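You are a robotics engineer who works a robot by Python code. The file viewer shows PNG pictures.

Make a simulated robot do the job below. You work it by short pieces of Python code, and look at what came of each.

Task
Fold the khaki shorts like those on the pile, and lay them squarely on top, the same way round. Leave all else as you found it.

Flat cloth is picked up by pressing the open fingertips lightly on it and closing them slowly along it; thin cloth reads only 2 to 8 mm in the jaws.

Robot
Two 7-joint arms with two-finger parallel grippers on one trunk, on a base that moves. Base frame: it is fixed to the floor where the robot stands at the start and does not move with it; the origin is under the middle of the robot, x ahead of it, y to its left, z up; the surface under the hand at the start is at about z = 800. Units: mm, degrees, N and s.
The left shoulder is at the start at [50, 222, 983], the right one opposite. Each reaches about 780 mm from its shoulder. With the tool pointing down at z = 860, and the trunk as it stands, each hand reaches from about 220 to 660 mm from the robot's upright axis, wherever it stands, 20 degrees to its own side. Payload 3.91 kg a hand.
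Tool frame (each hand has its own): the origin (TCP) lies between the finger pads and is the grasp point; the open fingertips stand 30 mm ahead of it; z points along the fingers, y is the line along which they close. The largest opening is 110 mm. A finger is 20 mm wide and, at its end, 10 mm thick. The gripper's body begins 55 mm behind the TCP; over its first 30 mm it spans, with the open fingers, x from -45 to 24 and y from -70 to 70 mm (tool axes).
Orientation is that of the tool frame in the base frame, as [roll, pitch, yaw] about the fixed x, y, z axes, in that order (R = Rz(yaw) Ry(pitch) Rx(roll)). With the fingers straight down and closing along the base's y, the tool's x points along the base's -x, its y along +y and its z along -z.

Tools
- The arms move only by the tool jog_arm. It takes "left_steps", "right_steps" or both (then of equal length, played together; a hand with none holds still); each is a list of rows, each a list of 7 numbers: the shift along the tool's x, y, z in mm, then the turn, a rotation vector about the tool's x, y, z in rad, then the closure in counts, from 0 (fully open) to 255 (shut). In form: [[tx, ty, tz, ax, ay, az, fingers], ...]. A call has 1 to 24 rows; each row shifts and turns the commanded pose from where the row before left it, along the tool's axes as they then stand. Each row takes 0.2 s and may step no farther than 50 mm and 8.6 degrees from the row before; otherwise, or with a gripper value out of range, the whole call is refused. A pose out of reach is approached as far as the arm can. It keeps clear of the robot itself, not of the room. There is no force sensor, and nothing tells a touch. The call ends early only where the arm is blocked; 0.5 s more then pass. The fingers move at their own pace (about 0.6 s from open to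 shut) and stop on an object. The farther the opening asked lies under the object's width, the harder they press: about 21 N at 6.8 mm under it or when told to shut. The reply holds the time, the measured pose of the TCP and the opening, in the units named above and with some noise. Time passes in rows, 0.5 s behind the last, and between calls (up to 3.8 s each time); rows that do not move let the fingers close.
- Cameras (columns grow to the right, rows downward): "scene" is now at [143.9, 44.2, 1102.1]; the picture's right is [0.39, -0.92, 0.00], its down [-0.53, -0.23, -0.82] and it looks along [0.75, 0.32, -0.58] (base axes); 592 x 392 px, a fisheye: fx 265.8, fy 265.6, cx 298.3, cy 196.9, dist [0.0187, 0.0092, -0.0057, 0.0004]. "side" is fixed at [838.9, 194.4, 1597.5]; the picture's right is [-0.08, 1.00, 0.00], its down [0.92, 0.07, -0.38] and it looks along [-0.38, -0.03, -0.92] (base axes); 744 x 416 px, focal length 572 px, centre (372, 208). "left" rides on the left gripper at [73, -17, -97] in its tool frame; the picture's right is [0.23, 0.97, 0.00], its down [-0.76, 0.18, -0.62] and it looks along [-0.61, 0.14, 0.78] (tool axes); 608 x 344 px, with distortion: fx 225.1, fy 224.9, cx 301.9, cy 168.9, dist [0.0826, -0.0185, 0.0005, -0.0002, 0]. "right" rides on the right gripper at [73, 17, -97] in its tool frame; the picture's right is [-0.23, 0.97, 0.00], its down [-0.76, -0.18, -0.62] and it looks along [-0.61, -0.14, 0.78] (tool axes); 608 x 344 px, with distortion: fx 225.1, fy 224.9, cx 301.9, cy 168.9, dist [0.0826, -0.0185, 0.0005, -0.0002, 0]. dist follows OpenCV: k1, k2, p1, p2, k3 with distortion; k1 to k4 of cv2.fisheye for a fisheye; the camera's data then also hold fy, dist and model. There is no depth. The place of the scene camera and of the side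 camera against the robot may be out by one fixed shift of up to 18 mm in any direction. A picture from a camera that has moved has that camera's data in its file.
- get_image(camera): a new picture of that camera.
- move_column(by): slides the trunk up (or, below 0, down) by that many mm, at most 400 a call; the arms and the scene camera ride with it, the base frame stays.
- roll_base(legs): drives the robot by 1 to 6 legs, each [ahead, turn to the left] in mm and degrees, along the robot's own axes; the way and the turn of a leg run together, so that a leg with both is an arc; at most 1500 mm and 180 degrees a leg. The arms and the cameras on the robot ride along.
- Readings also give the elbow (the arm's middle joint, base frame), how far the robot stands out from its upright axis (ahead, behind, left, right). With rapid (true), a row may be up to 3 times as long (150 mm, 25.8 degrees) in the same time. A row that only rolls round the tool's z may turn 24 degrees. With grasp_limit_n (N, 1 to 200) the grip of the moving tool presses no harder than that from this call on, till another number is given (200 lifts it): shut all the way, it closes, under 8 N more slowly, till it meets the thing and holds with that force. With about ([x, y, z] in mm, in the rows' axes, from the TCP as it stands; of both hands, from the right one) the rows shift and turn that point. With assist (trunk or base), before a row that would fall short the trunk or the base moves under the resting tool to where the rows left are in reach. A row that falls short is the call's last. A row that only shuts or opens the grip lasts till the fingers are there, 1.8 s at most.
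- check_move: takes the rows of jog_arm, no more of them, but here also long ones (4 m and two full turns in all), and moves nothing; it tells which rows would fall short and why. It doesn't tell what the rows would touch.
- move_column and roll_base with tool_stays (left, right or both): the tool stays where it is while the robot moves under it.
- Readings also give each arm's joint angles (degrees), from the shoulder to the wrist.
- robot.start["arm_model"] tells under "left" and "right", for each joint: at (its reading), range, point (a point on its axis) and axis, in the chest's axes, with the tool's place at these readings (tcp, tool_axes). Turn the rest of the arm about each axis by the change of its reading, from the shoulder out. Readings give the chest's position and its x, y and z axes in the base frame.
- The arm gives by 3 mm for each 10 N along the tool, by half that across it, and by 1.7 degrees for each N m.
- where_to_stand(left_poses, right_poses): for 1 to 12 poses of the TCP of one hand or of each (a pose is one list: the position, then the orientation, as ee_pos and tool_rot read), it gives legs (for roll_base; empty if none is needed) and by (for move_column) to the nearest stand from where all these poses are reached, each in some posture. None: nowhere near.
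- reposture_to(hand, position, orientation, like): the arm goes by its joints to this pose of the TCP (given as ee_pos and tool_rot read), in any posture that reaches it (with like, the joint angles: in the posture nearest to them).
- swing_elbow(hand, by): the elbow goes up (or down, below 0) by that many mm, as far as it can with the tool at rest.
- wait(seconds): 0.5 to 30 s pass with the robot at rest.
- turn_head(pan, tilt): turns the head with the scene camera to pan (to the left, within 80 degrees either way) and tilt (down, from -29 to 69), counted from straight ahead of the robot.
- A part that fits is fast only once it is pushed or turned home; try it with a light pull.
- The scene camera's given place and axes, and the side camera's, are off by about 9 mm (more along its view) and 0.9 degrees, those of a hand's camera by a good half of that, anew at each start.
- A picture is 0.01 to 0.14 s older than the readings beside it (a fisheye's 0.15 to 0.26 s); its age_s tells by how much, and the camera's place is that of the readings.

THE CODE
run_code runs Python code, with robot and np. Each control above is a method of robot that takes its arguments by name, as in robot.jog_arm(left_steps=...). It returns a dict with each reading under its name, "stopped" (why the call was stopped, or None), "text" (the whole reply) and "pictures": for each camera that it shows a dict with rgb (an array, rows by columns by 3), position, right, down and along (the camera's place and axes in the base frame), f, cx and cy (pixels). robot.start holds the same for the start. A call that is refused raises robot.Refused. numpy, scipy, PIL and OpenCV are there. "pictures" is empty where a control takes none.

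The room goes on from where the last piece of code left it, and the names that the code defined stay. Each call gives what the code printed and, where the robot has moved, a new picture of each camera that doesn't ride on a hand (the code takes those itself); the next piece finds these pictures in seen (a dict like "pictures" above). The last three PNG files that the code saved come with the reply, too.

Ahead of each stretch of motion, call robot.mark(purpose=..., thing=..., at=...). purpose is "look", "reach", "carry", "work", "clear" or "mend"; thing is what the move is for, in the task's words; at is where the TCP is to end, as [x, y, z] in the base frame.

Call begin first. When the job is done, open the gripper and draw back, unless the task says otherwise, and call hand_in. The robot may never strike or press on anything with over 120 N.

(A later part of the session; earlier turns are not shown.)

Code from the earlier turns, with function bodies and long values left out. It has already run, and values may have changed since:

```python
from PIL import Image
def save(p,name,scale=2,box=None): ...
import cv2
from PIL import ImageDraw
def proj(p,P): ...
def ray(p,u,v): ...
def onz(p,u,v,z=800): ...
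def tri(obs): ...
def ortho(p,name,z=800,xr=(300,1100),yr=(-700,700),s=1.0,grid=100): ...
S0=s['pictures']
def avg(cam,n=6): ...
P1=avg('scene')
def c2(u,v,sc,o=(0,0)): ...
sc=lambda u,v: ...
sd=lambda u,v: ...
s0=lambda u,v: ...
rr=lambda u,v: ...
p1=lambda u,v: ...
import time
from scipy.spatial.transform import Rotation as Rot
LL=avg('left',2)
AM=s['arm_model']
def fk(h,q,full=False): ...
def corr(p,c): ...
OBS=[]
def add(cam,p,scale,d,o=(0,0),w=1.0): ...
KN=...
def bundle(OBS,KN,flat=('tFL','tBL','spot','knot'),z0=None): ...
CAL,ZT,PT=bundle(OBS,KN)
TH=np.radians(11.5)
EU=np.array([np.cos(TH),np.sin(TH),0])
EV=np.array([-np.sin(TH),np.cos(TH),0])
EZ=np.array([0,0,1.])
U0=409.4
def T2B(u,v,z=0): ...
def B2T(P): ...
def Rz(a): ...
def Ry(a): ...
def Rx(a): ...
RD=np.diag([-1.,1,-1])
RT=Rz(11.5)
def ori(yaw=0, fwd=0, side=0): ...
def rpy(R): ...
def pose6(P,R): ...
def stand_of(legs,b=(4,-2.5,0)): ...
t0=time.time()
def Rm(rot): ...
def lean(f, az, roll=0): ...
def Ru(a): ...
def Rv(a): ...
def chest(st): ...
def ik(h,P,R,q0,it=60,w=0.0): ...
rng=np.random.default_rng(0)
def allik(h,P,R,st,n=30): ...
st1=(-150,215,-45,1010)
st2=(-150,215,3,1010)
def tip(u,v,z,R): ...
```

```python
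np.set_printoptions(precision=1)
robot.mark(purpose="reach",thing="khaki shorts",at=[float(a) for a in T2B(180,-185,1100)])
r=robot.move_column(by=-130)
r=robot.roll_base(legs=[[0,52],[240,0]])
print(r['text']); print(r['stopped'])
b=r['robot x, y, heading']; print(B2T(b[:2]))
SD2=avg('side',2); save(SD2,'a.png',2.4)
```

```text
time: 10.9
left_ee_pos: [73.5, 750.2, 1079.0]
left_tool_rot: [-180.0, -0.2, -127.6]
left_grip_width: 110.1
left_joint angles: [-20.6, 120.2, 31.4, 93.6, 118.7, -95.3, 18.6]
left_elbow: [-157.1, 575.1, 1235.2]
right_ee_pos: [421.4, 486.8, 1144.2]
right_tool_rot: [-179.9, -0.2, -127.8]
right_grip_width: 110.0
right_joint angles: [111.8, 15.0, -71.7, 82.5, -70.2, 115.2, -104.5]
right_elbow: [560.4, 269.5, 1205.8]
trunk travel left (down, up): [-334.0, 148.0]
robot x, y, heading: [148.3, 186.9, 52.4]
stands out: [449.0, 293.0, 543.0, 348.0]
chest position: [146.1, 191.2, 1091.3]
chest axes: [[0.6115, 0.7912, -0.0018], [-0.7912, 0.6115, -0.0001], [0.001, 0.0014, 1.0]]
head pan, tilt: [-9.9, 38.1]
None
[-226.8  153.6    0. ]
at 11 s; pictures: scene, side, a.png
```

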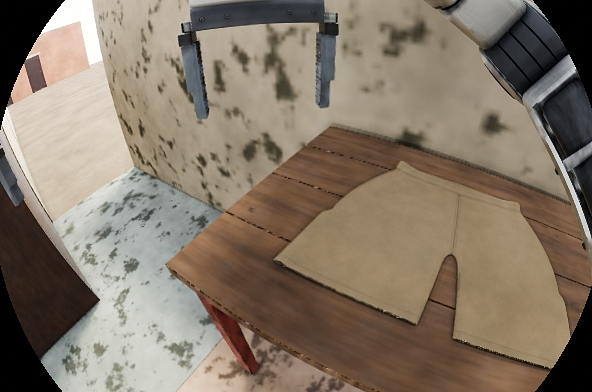

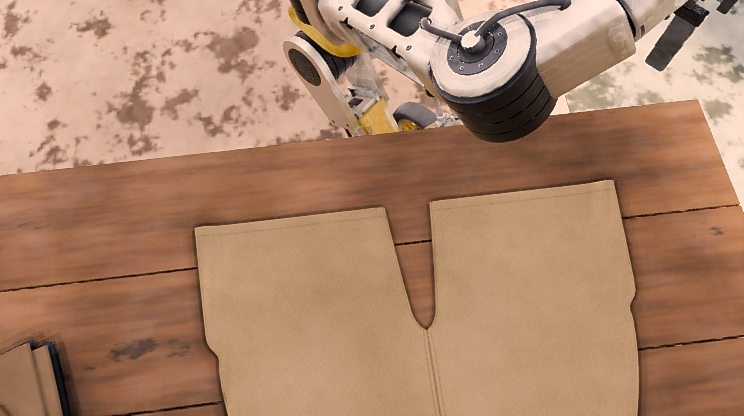

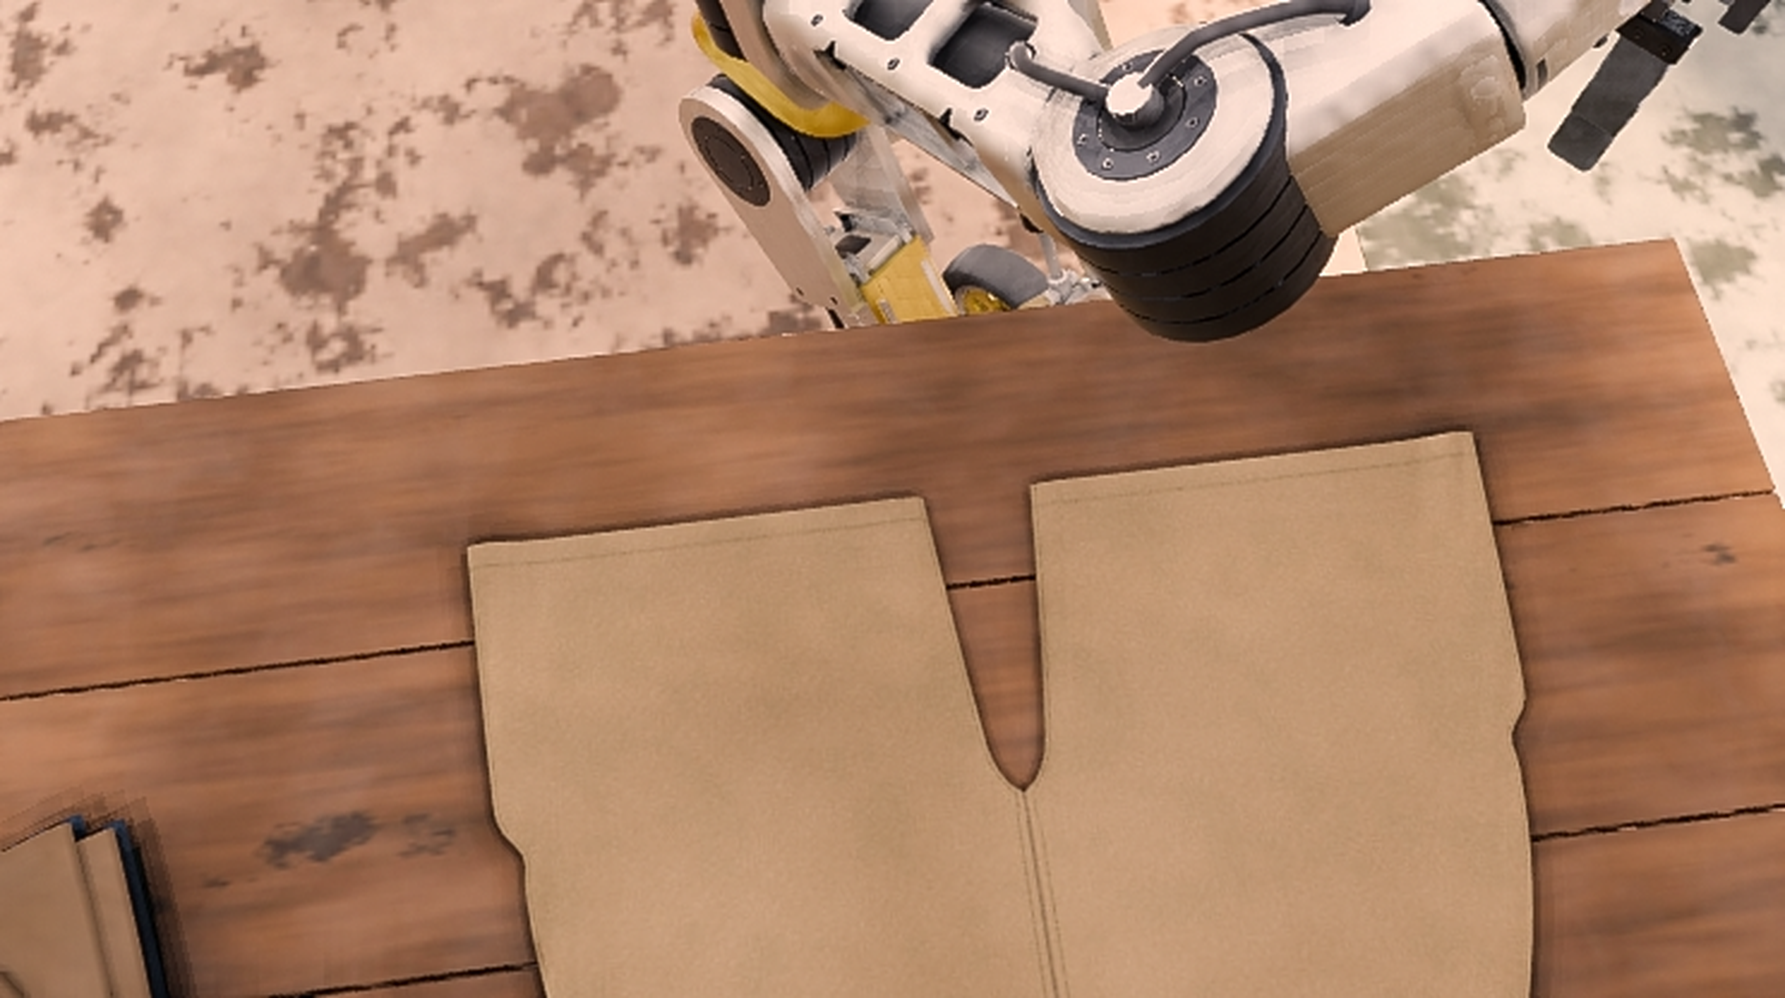

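```python
def cam(name,n=2): return corr(avg(name,n),CAL[name])
SDc=corr(SD2,CAL['side'])
c=np.array(r['chest position']); C=np.array(r['chest axes']).T
for n,q in dict(hipc=(730,160),hiptop=(690,92),thigh_lo=(810,290),yel=(850,130),wheel=(975,305)).items():
    d=C.T@ray(SDc,*c2(*q,2.4)); o=C.T@(SDc['position']-c)
    print(n,[ (o+d*(y-o[1])/d[1]+[0,0,c[2]]).round() for y in (-200,-170,-140,-110)])
P2=cam('scene',3)
print(B2T(onz(P2,100,300,0)),B2T(onz(P2,40,358,0)),B2T(onz(P2,135,168,0)), 'leg foot',B2T(onz(P2,253,373,0)))
print('right leg foot',B2T(onz(corr(P1,CAL['scene']),407,328,0)))
save(P2,'a.png',3)
def orthoT(p,name,z=806,ur=(0,750),vr=(-350,650),s=1.5,grid=50,marks=()):
    us=np.arange(ur[1],ur[0],-1/s); vs=np.arange(vr[1],vr[0],-1/s)
    U,V=np.meshgrid(us,vs,indexing='ij')
    W=(U+U0)[...,None]*EU+V[...,None]*EV+z*EZ
    uv=proj(p,W).astype(np.float32)
    im=cv2.remap(p['rgb'],uv[...,0],uv[...,1],cv2.INTER_CUBIC)
    I=Image.fromarray(im); D=ImageDraw.Draw(I,'RGBA')
    if grid:
        for x in range(int(np.ceil(ur[0]/grid)*grid),int(ur[1])+1,grid):
            rr_=(ur[1]-x)*s; D.line([0,rr_,I.width,rr_],fill=(0,255,255,60)); D.text((2,rr_+1),str(x),fill=(255,255,0,255))
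        for y in range(int(np.ceil(vr[0]/grid)*grid),int(vr[1])+1,grid):
            cc=(vr[1]-y)*s; D.line([cc,0,cc,I.height],fill=(0,255,255,60)); D.text((cc+2,2),str(y),fill=(255,255,0,255))
    for m in marks:
        m=np.atleast_2d(m); pts=[((vr[1]-a[1])*s,(ur[1]-a[0])*s) for a in m]
        if len(pts)>1: D.line(pts,fill=(255,0,0,200))
        else: x,y=pts[0]; D.ellipse([x-3,y-3,x+3,y+3],outline=(255,0,0,255))
    if name: I.save(name)
    return I
orthoT(P2,'b.png',marks=[B2T(v)[:2] for v in PT.values()])
```

```text
hipc [array([ -45., -200.,  818.]), array([ -86., -170.,  750.]), array([-126., -140.,  681.]), array([-167., -110.,  613.])]
hiptop [array([ -75., -200.,  864.]), array([-118., -170.,  800.]), array([-161., -140.,  736.]), array([-204., -110.,  672.])]
thigh_lo [array([  23., -200.,  722.]), array([ -12., -170.,  646.]), array([ -47., -140.,  569.]), array([ -81., -110.,  493.])]
yel [array([  73., -200.,  955.]), array([  43., -170.,  899.]), array([  12., -140.,  842.]), array([ -18., -110.,  786.])]
wheel [array([ 173., -200.,  874.]), array([ 151., -170.,  810.]), array([ 130., -140.,  747.]), array([ 108., -110.,  684.])]
[-234.9 1523.9    0. ] [-785.5 1525.2    0. ] [ 745.1 2651.9    0. ] leg foot [ 29.8 559.8   0. ]
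right leg foot [  12.6 -775.8    0. ]
at 11 s; pictures: a.png, b.png
```

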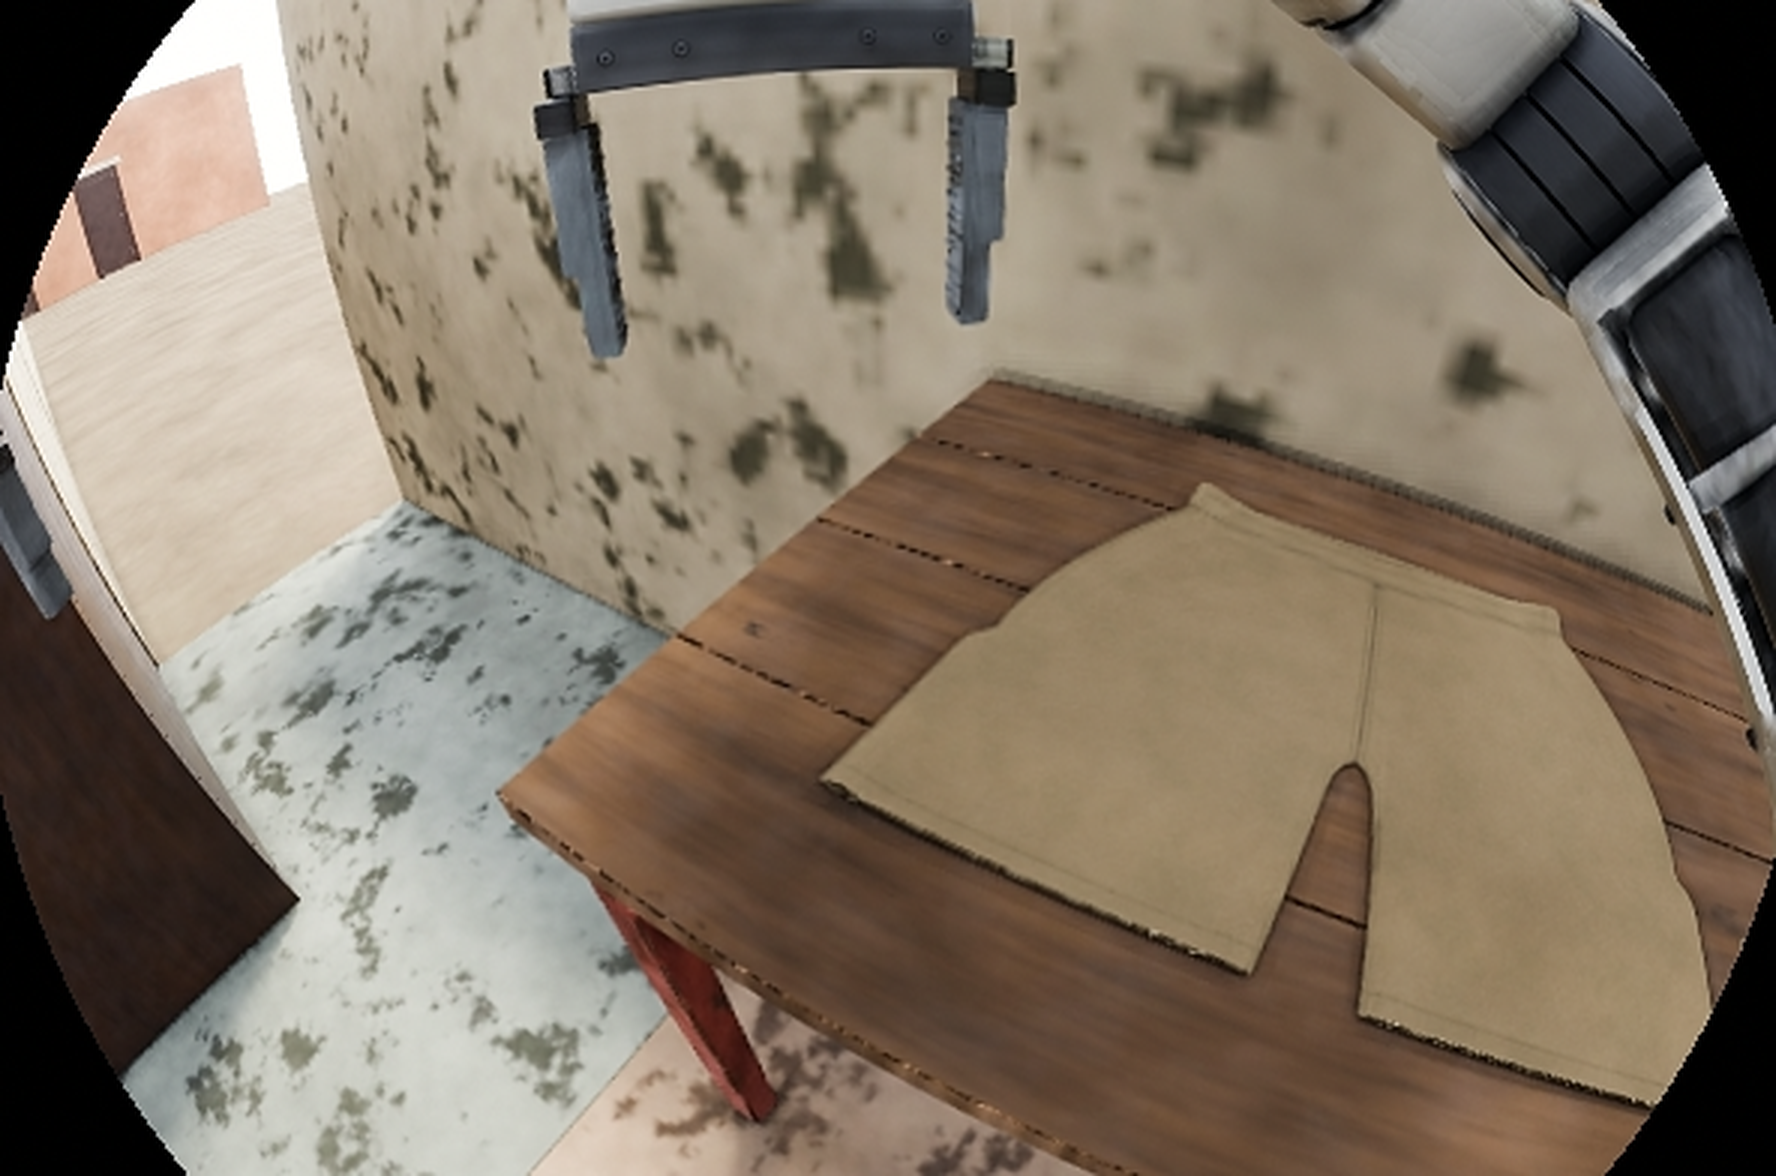

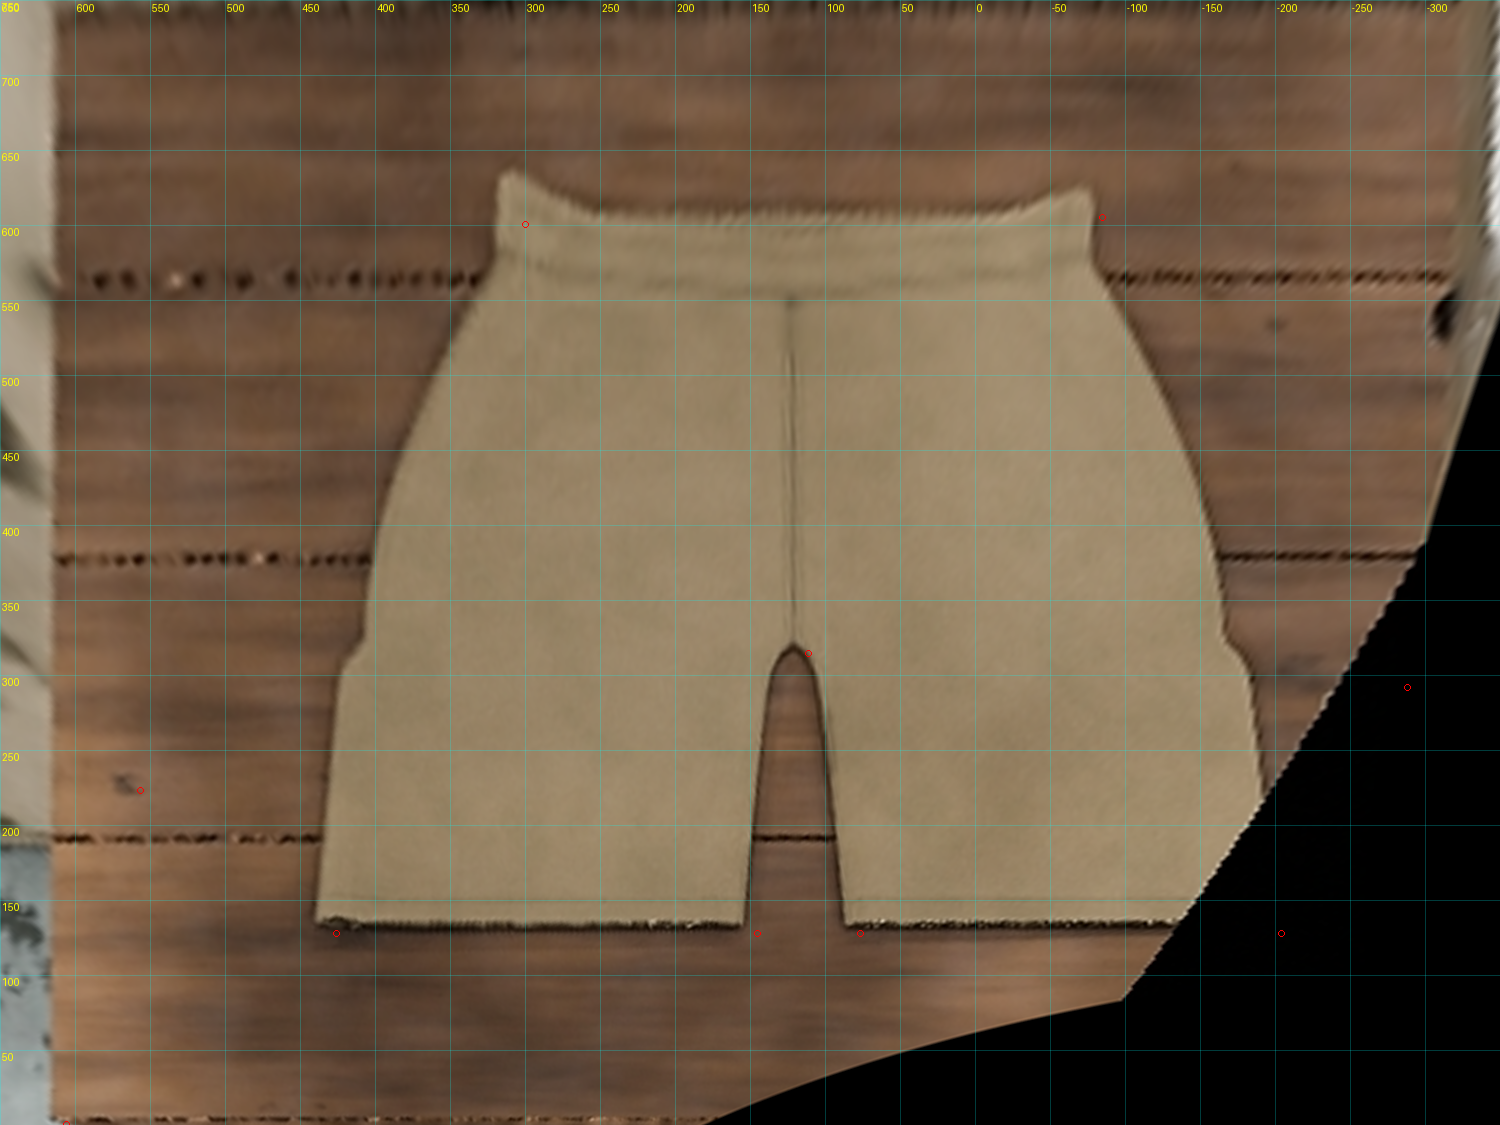

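```python
r=robot.wait(seconds=0.5)
P2raw=avg('scene',3); R2raw=avg('right',2); L2raw=avg('left',2); ST2=r
robot.mark(purpose="look",thing="khaki shorts and table edge",at=r['right_ee_pos'])
r=robot.turn_head(pan=25,tilt=60)
r=robot.wait(seconds=0.5)
print(r['text'])
P3raw=avg('scene',3); ST3=r
save(P2raw,'a.png',3); save(P3raw,'b.png',3); save(R2raw,'c.png',2.5)
```

```text
time: 13.3
left_ee_pos: [71.3, 749.4, 1080.9]
left_tool_rot: [180.0, 0.1, -127.7]
left_grip_width: 110.1
left_joint angles: [-20.6, 120.2, 31.4, 93.7, 118.6, -95.3, 18.6]
left_elbow: [-157.1, 575.1, 1235.2]
right_ee_pos: [418.7, 485.7, 1145.9]
right_tool_rot: [179.9, 0.0, -127.8]
right_grip_width: 110.0
right_joint angles: [111.8, 15.0, -71.7, 82.6, -70.2, 115.2, -104.5]
right_elbow: [561.4, 270.2, 1205.8]
trunk travel left (down, up): [-334.0, 148.0]
robot x, y, heading: [148.5, 187.1, 52.4]
stands out: [447.0, 293.0, 543.0, 349.0]
chest position: [146.4, 188.9, 1091.6]
chest axes: [[0.6116, 0.7912, 0.0], [-0.7912, 0.6116, 0.0], [0.0, 0.0, 1.0]]
head pan, tilt: [25.0, 59.9]
at 13 s; pictures: scene, side, a.png, b.png, c.png
```

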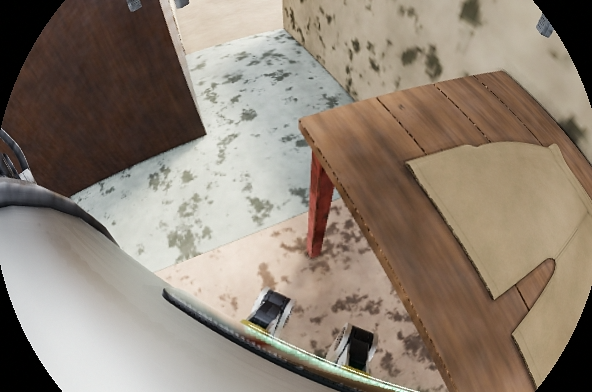

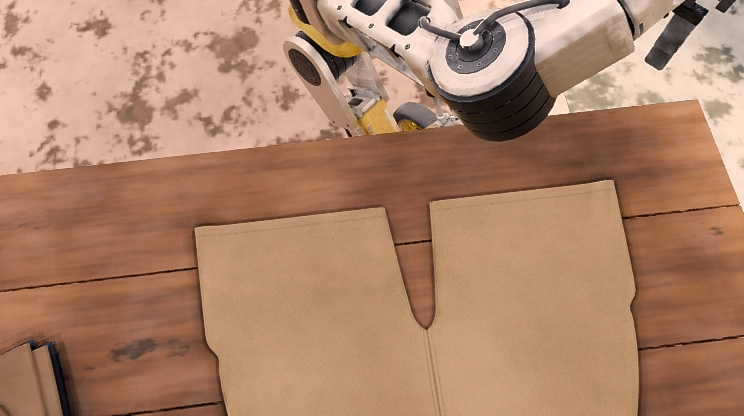

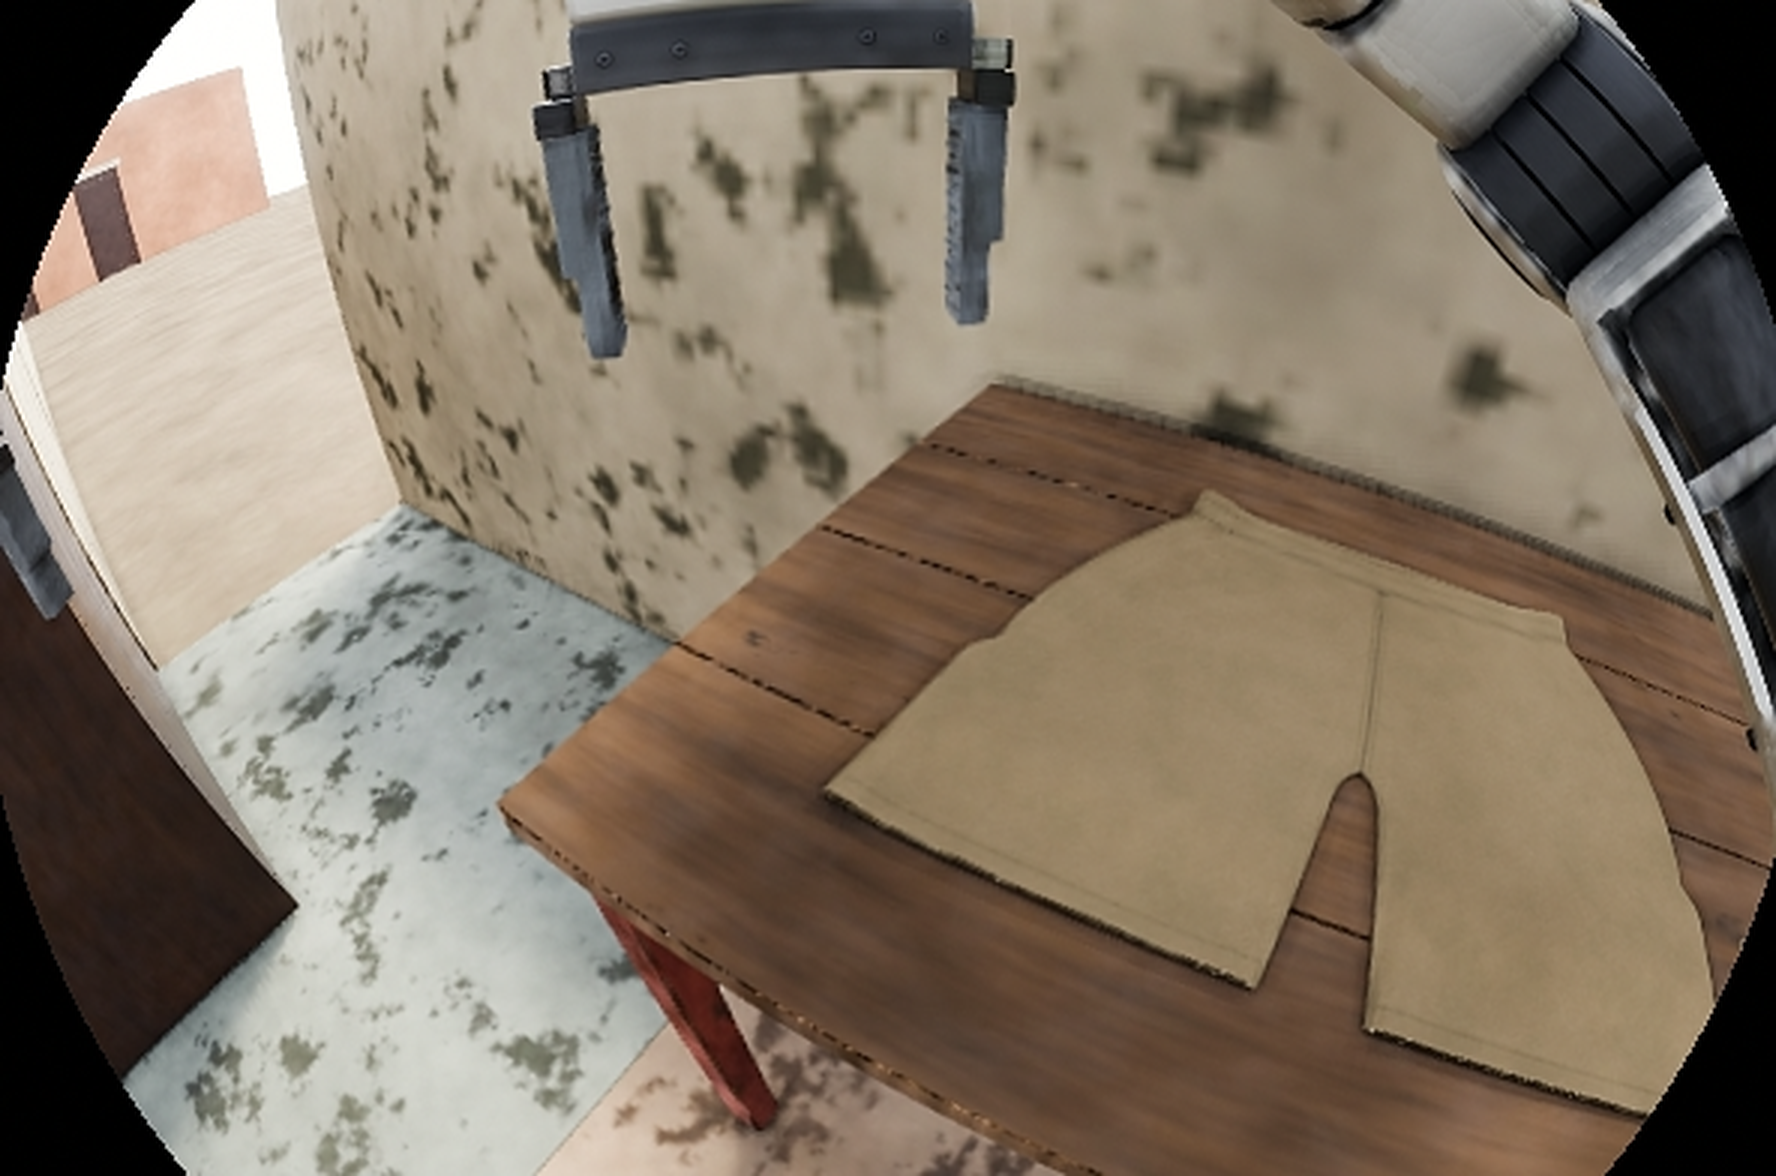

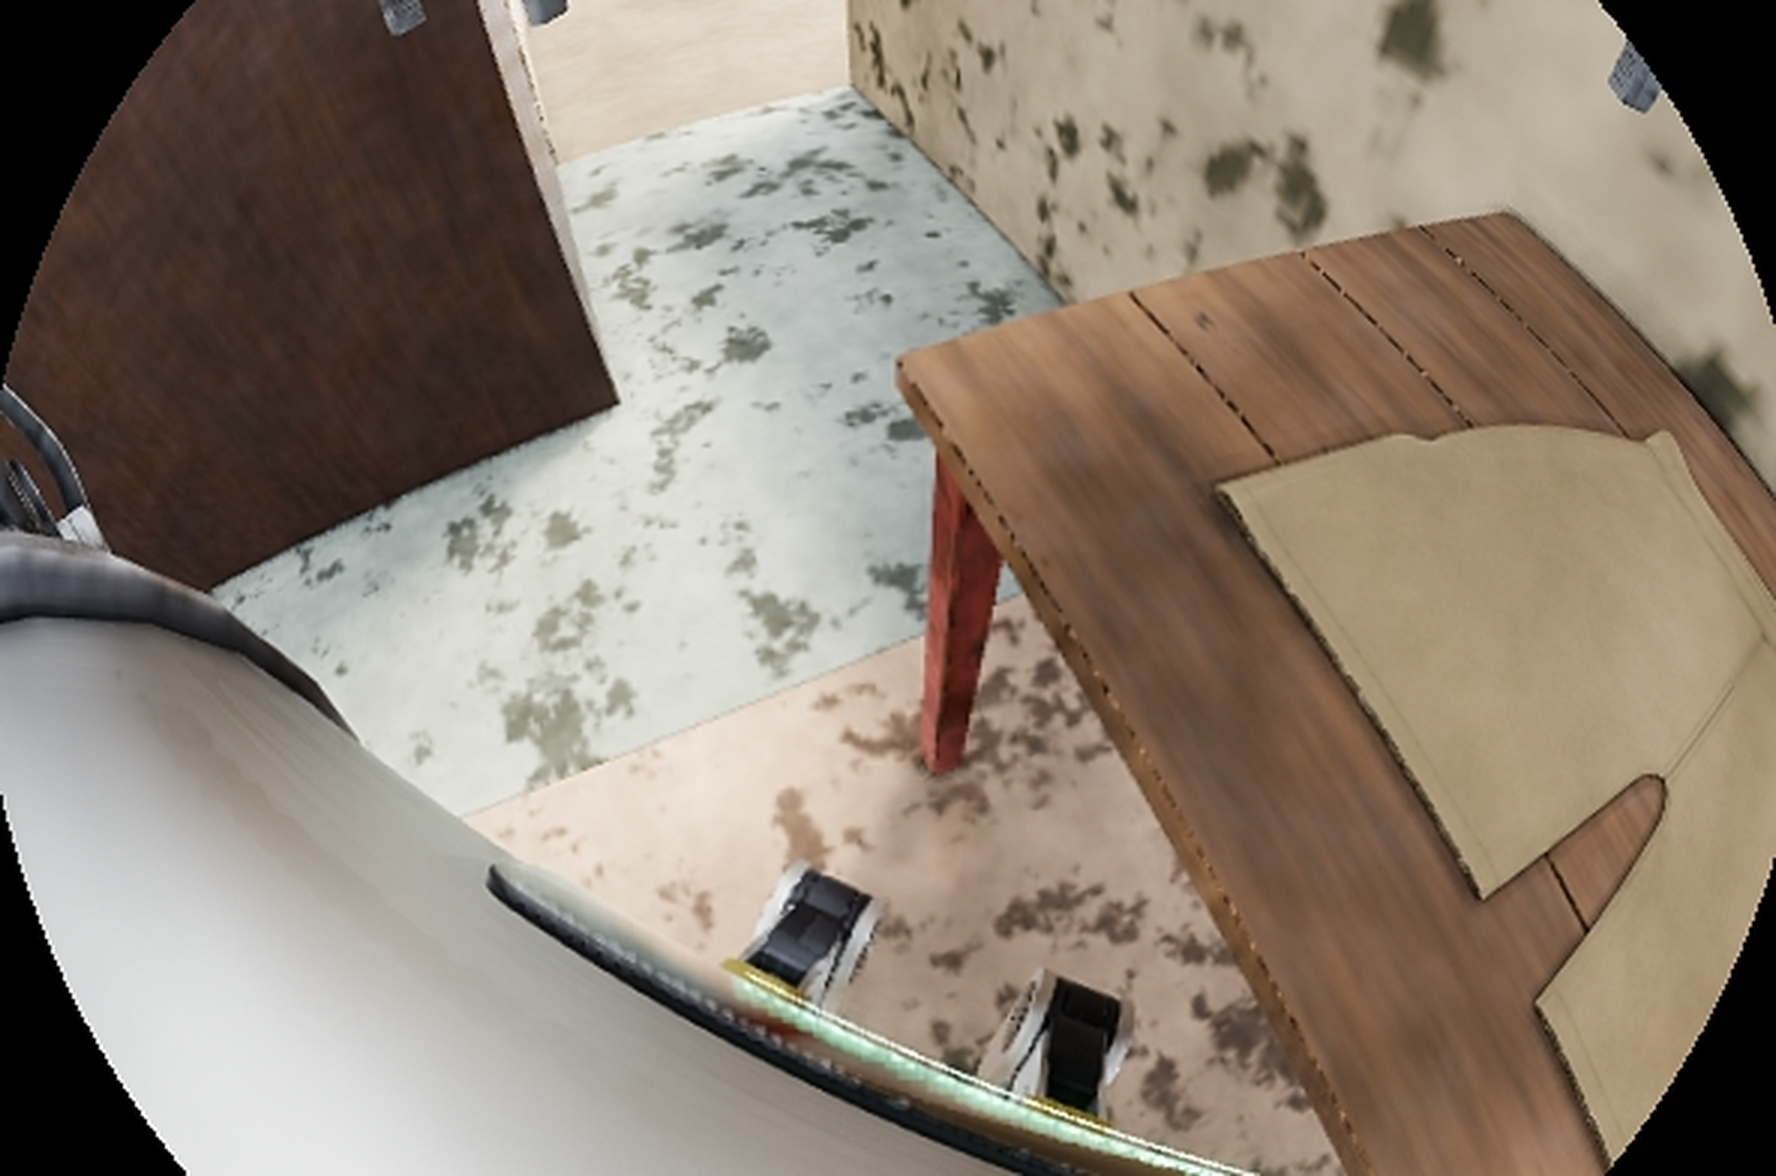

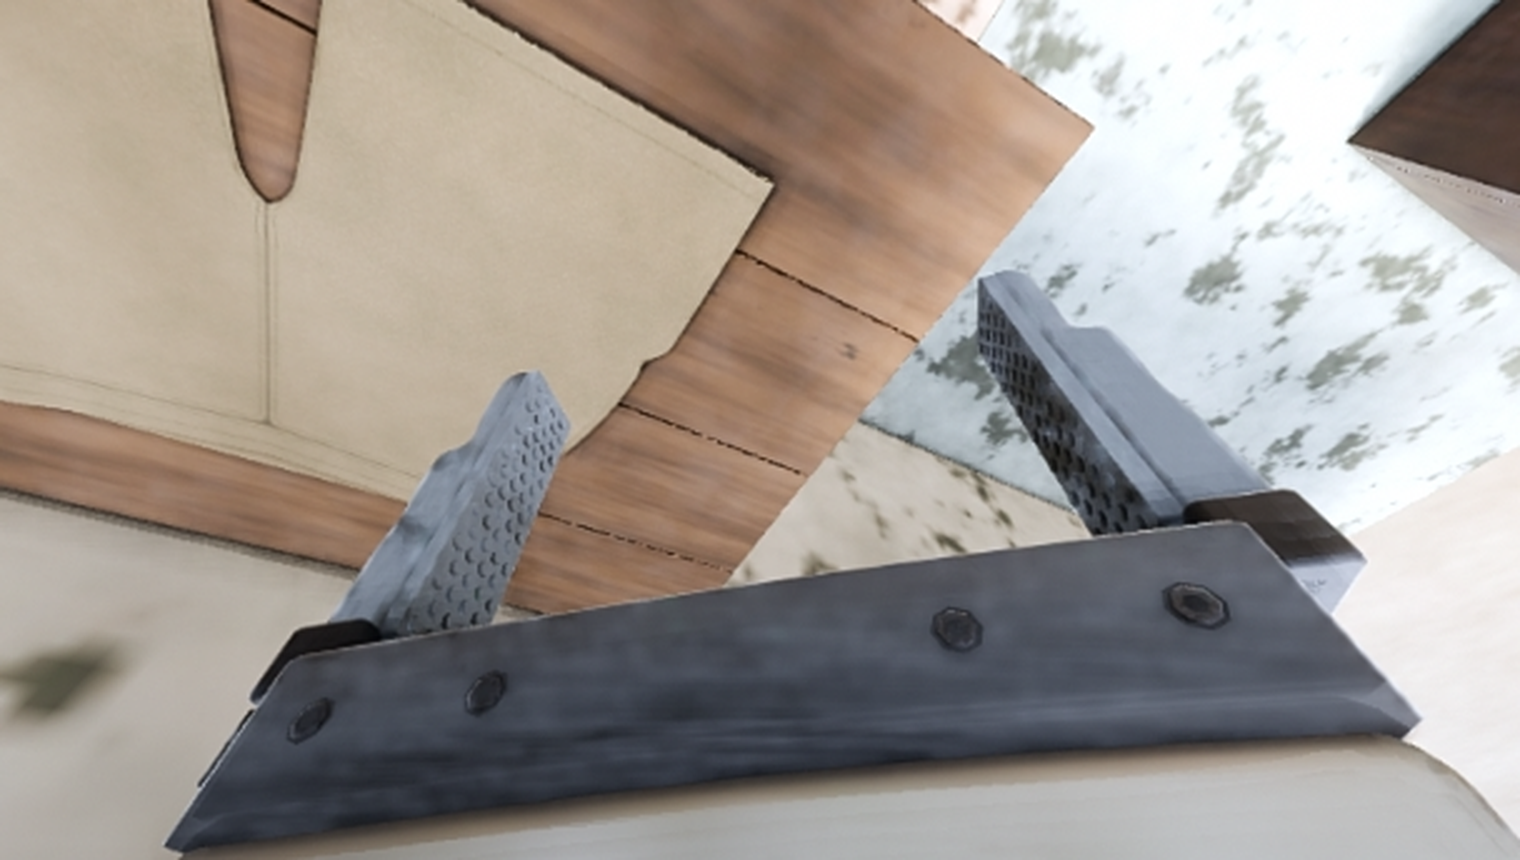

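```python
def rotcam(p,deg):
    q=dict(p); R=Rz(deg)
    for k in('right','down','along'): q[k]=R@np.array(p[k])
    return q
P1f=rotcam(P1,1.3)
OBS=[(c,(P1f if p is P1 else p),n,uv,(0.5 if p is P1 else w)) for c,p,n,uv,w in OBS]
add('scene',P2raw,3,dict(hemRi=(1367,1025),hemLi=(1255,985),hemLo=(824,792),crotch=(1358,772),wR=(1561,616),wL=(1205,489),tFL=(499,805),tBL=(990,383),knot=(755,639),r2p=(605,356),r2m=(967,322),band=(1381,594),p1L=(678,643),p2L=(821,527),p3L=(922,445)))
add('scene',P3raw,3,dict(hemRi=(1537,1001),hemLi=(1483,895),hemLo=(1218,487),crotch=(1660,779),wL=(1668,432),tFL=(897,358),tBL=(1505,211),knot=(1204,320),band=(1765,632),p1L=(1130,292),p2L=(1303,253),p3L=(1421,226)))
add('right',R2raw,2.5,dict(hemLo=(774,183),crotch=(271,201),tFL=(1093,126),knot=(849,350),band=(270,424),p1L=(918,341),p2L=(806,475),p3L=(735,573)))
add('left',LL,2.5,dict(p1L=(1073,258)))
add('side',S0['side'],2.4,dict(p1L=(1772,491)))
R2=Rm(ST2['right_tool_rot']); 
KN['r2p']=np.array(ST2['right_ee_pos'])+R2@[0,60,30]; KN['r2m']=np.array(ST2['right_ee_pos'])+R2@[0,-60,30]
FLAT=('tFL','tBL','spot','knot','p1L','p2L','p3L')
CAL,ZT,PT=bundle(OBS,KN,FLAT)
np.set_printoptions(precision=2); print(CAL,ZT); np.set_printoptions(precision=1)
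for k,v in PT.items(): print(k,B2T(v))
c=np.array(r['chest position']); C=np.array(r['chest axes']).T; P3=corr(P3raw,CAL['scene'])
for n,q in dict(yelL=(730,962),mid=(1000,1085),right=(1255,1170),kneeL=(840,880),kneeR=(1085,985)).items():
    d=C.T@ray(P3,*c2(*q,3)); o=C.T@(P3['position']-c)+[0,0,c[2]]
    print(n,o,[ (o+d*(z-o[2])/d[2]).round() for z in (1000,900,800,400)])
```

```text
scene hemRi [-1.3  0.8]
scene hemLo [-1.8  0.8]
scene wL [-1.5 -0.4]
scene tBL [-2.   0.1]
scene spot [-2.4  0.3]
scene l0p [ 2.  -0.1]
scene l0m [1.6 0.4]
scene r0p [-2.4 -0.8]
scene r0m [-7.  -1.5]
scene legA [-4.  -0.1]
scene hemRi [ 0.9 -2. ]
scene hemLi [ 1.6 -2.3]
scene hemLo [ 1.7 -3.7]
scene crotch [ 1.8 -1.7]
scene wR [ 2.7 -1.6]
scene wL [ 3.1 -2.1]
scene tBL [ 2.9 -1.5]
scene spot [ 1.8 -1.1]
scene knot [ 2.1 -3.6]
scene r1p [ 4.  -0.8]
scene legA [2.9 0.9]
scene legB [ 1.9 -0.8]
scene notch [3.3 0.5]
scene FL [3.2 0.6]
scene WR [3.4 0.8]
side r0m [ 1.6 -1.1]
scene r2p [ 4.4 -0.6]
scene p3L [-0.9 -1.3]
{'scene': array([ 7.82, -0.21, -4.99, -0.64, -0.31,  0.33]), 'side': array([-1.48, -5.48, -1.27, -0.47, -0.27, -0.12]), 'left': array([ 3.48,  1.29, -4.49, -0.44, -0.13, -0.38]), 'right': array([ 1.42, -3.59, -3.96, -0.24,  0.05,  0.22])} 803.2626898771935
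FL [ 457.6 -351.2  847.3]
WL [ 254.8 -529.   839. ]
WR [ 322.  -717.   840.4]
band [541.2 114.  812.7]
crotch [316.1 111.1 804.6]
hemLi [129.8 144.9 805.3]
hemLo [128.5 425.8 810.5]
hemRi [129.5  75.9 806.8]
hemRo [ 130.  -205.1  810.5]
knot [224.1 557.  803.8]
legA [ 280.9 -393.3  834.9]
legB [ 276.6 -413.3  841.2]
notch [ 304.8 -486.6  842.6]
p1L [188.2 605.9 803.3]
p2L [377.  602.3 803.2]
p3L [566.3 606.6 803.1]
spot [ 294.3 -289.4  803.7]
tBL [749.5 607.5 803.2]
tFL [  0.5 605.6 802.4]
wL [603.8 300.4 821.8]
wR [608.6 -85.8 811.4]
yelL [ 115.4   28.4 1173.1] [array([ 107.,   65., 1000.]), array([102.,  86., 900.]), array([ 98., 107., 800.]), array([ 79., 191., 400.])]
mid [ 115.4   28.4 1173.1] [array([ 107.,    3., 1000.]), array([103., -12., 900.]), array([ 98., -27., 800.]), array([ 80., -85., 400.])]
right [ 115.4   28.4 1173.1] [array([ 108.,  -57., 1000.]), array([ 103., -107.,  900.]), array([  98., -157.,  800.]), array([  80., -355.,  400.])]
kneeL [ 115.4   28.4 1173.1] [array([ 134.,   52., 1000.]), array([145.,  65., 900.]), array([155.,  79., 800.]), array([198., 133., 400.])]
kneeR [ 115.4   28.4 1173.1] [array([ 134.,   -5., 1000.]), array([144., -25., 900.]), array([155., -44., 800.]), array([ 198., -122.,  400.])]
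at 13 s; pictures: none, as the robot has not moved
```

```python
robot.mark(purpose="reach",thing="khaki shorts",at=[float(a) for a in T2B(167,-180,1100)])
r=robot.roll_base(legs=[[100,0],[0,-91]])
print(r['stopped'])
r=robot.turn_head(pan=33,tilt=42)
r=robot.wait(seconds=0.5)
print(r['text'])
def stand(r):
    b=r['robot x, y, heading']; c=B2T(r['chest position']); return (c[0],c[1],b[2]-11.5,c[2])
print(stand(r))
P4raw=avg('scene',3); R4raw=avg('right',2); L4raw=avg('left',2); ST4=r
save(P4raw,'a.png',3); save(L4raw,'b.png',2.5); save(R4raw,'c.png',2.5)
```

```text
stopped in leg 1: the robot was blocked (the scanner: something stands in the base's way); the commanded pose is now the measured one
time: 19.3
left_ee_pos: [112.4, 802.4, 1080.4]
left_tool_rot: [180.0, 0.1, -127.6]
left_grip_width: 110.1
left_joint angles: [-20.6, 120.2, 31.4, 93.7, 118.6, -95.3, 18.6]
left_elbow: [-113.9, 627.6, 1234.0]
right_ee_pos: [460.4, 540.0, 1145.1]
right_tool_rot: [179.9, 0.0, -127.6]
right_grip_width: 110.0
right_joint angles: [111.8, 15.0, -71.7, 82.6, -70.2, 115.2, -104.5]
right_elbow: [603.3, 327.6, 1207.3]
trunk travel left (down, up): [-334.0, 148.0]
robot x, y, heading: [183.4, 244.7, 52.2]
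stands out: [447.0, 293.0, 543.0, 349.0]
chest position: [186.3, 243.9, 1092.4]
chest axes: [[0.6104, 0.7921, 0.0], [-0.7921, 0.6104, 0.0], [0.0, 0.0, 1.0]]
head pan, tilt: [33.1, 42.0]
(np.float64(-178.214188324785), np.float64(201.8613892750965), 40.7, np.float64(1092.4))
at 19 s; pictures: scene, side, a.png, b.png, c.png
```

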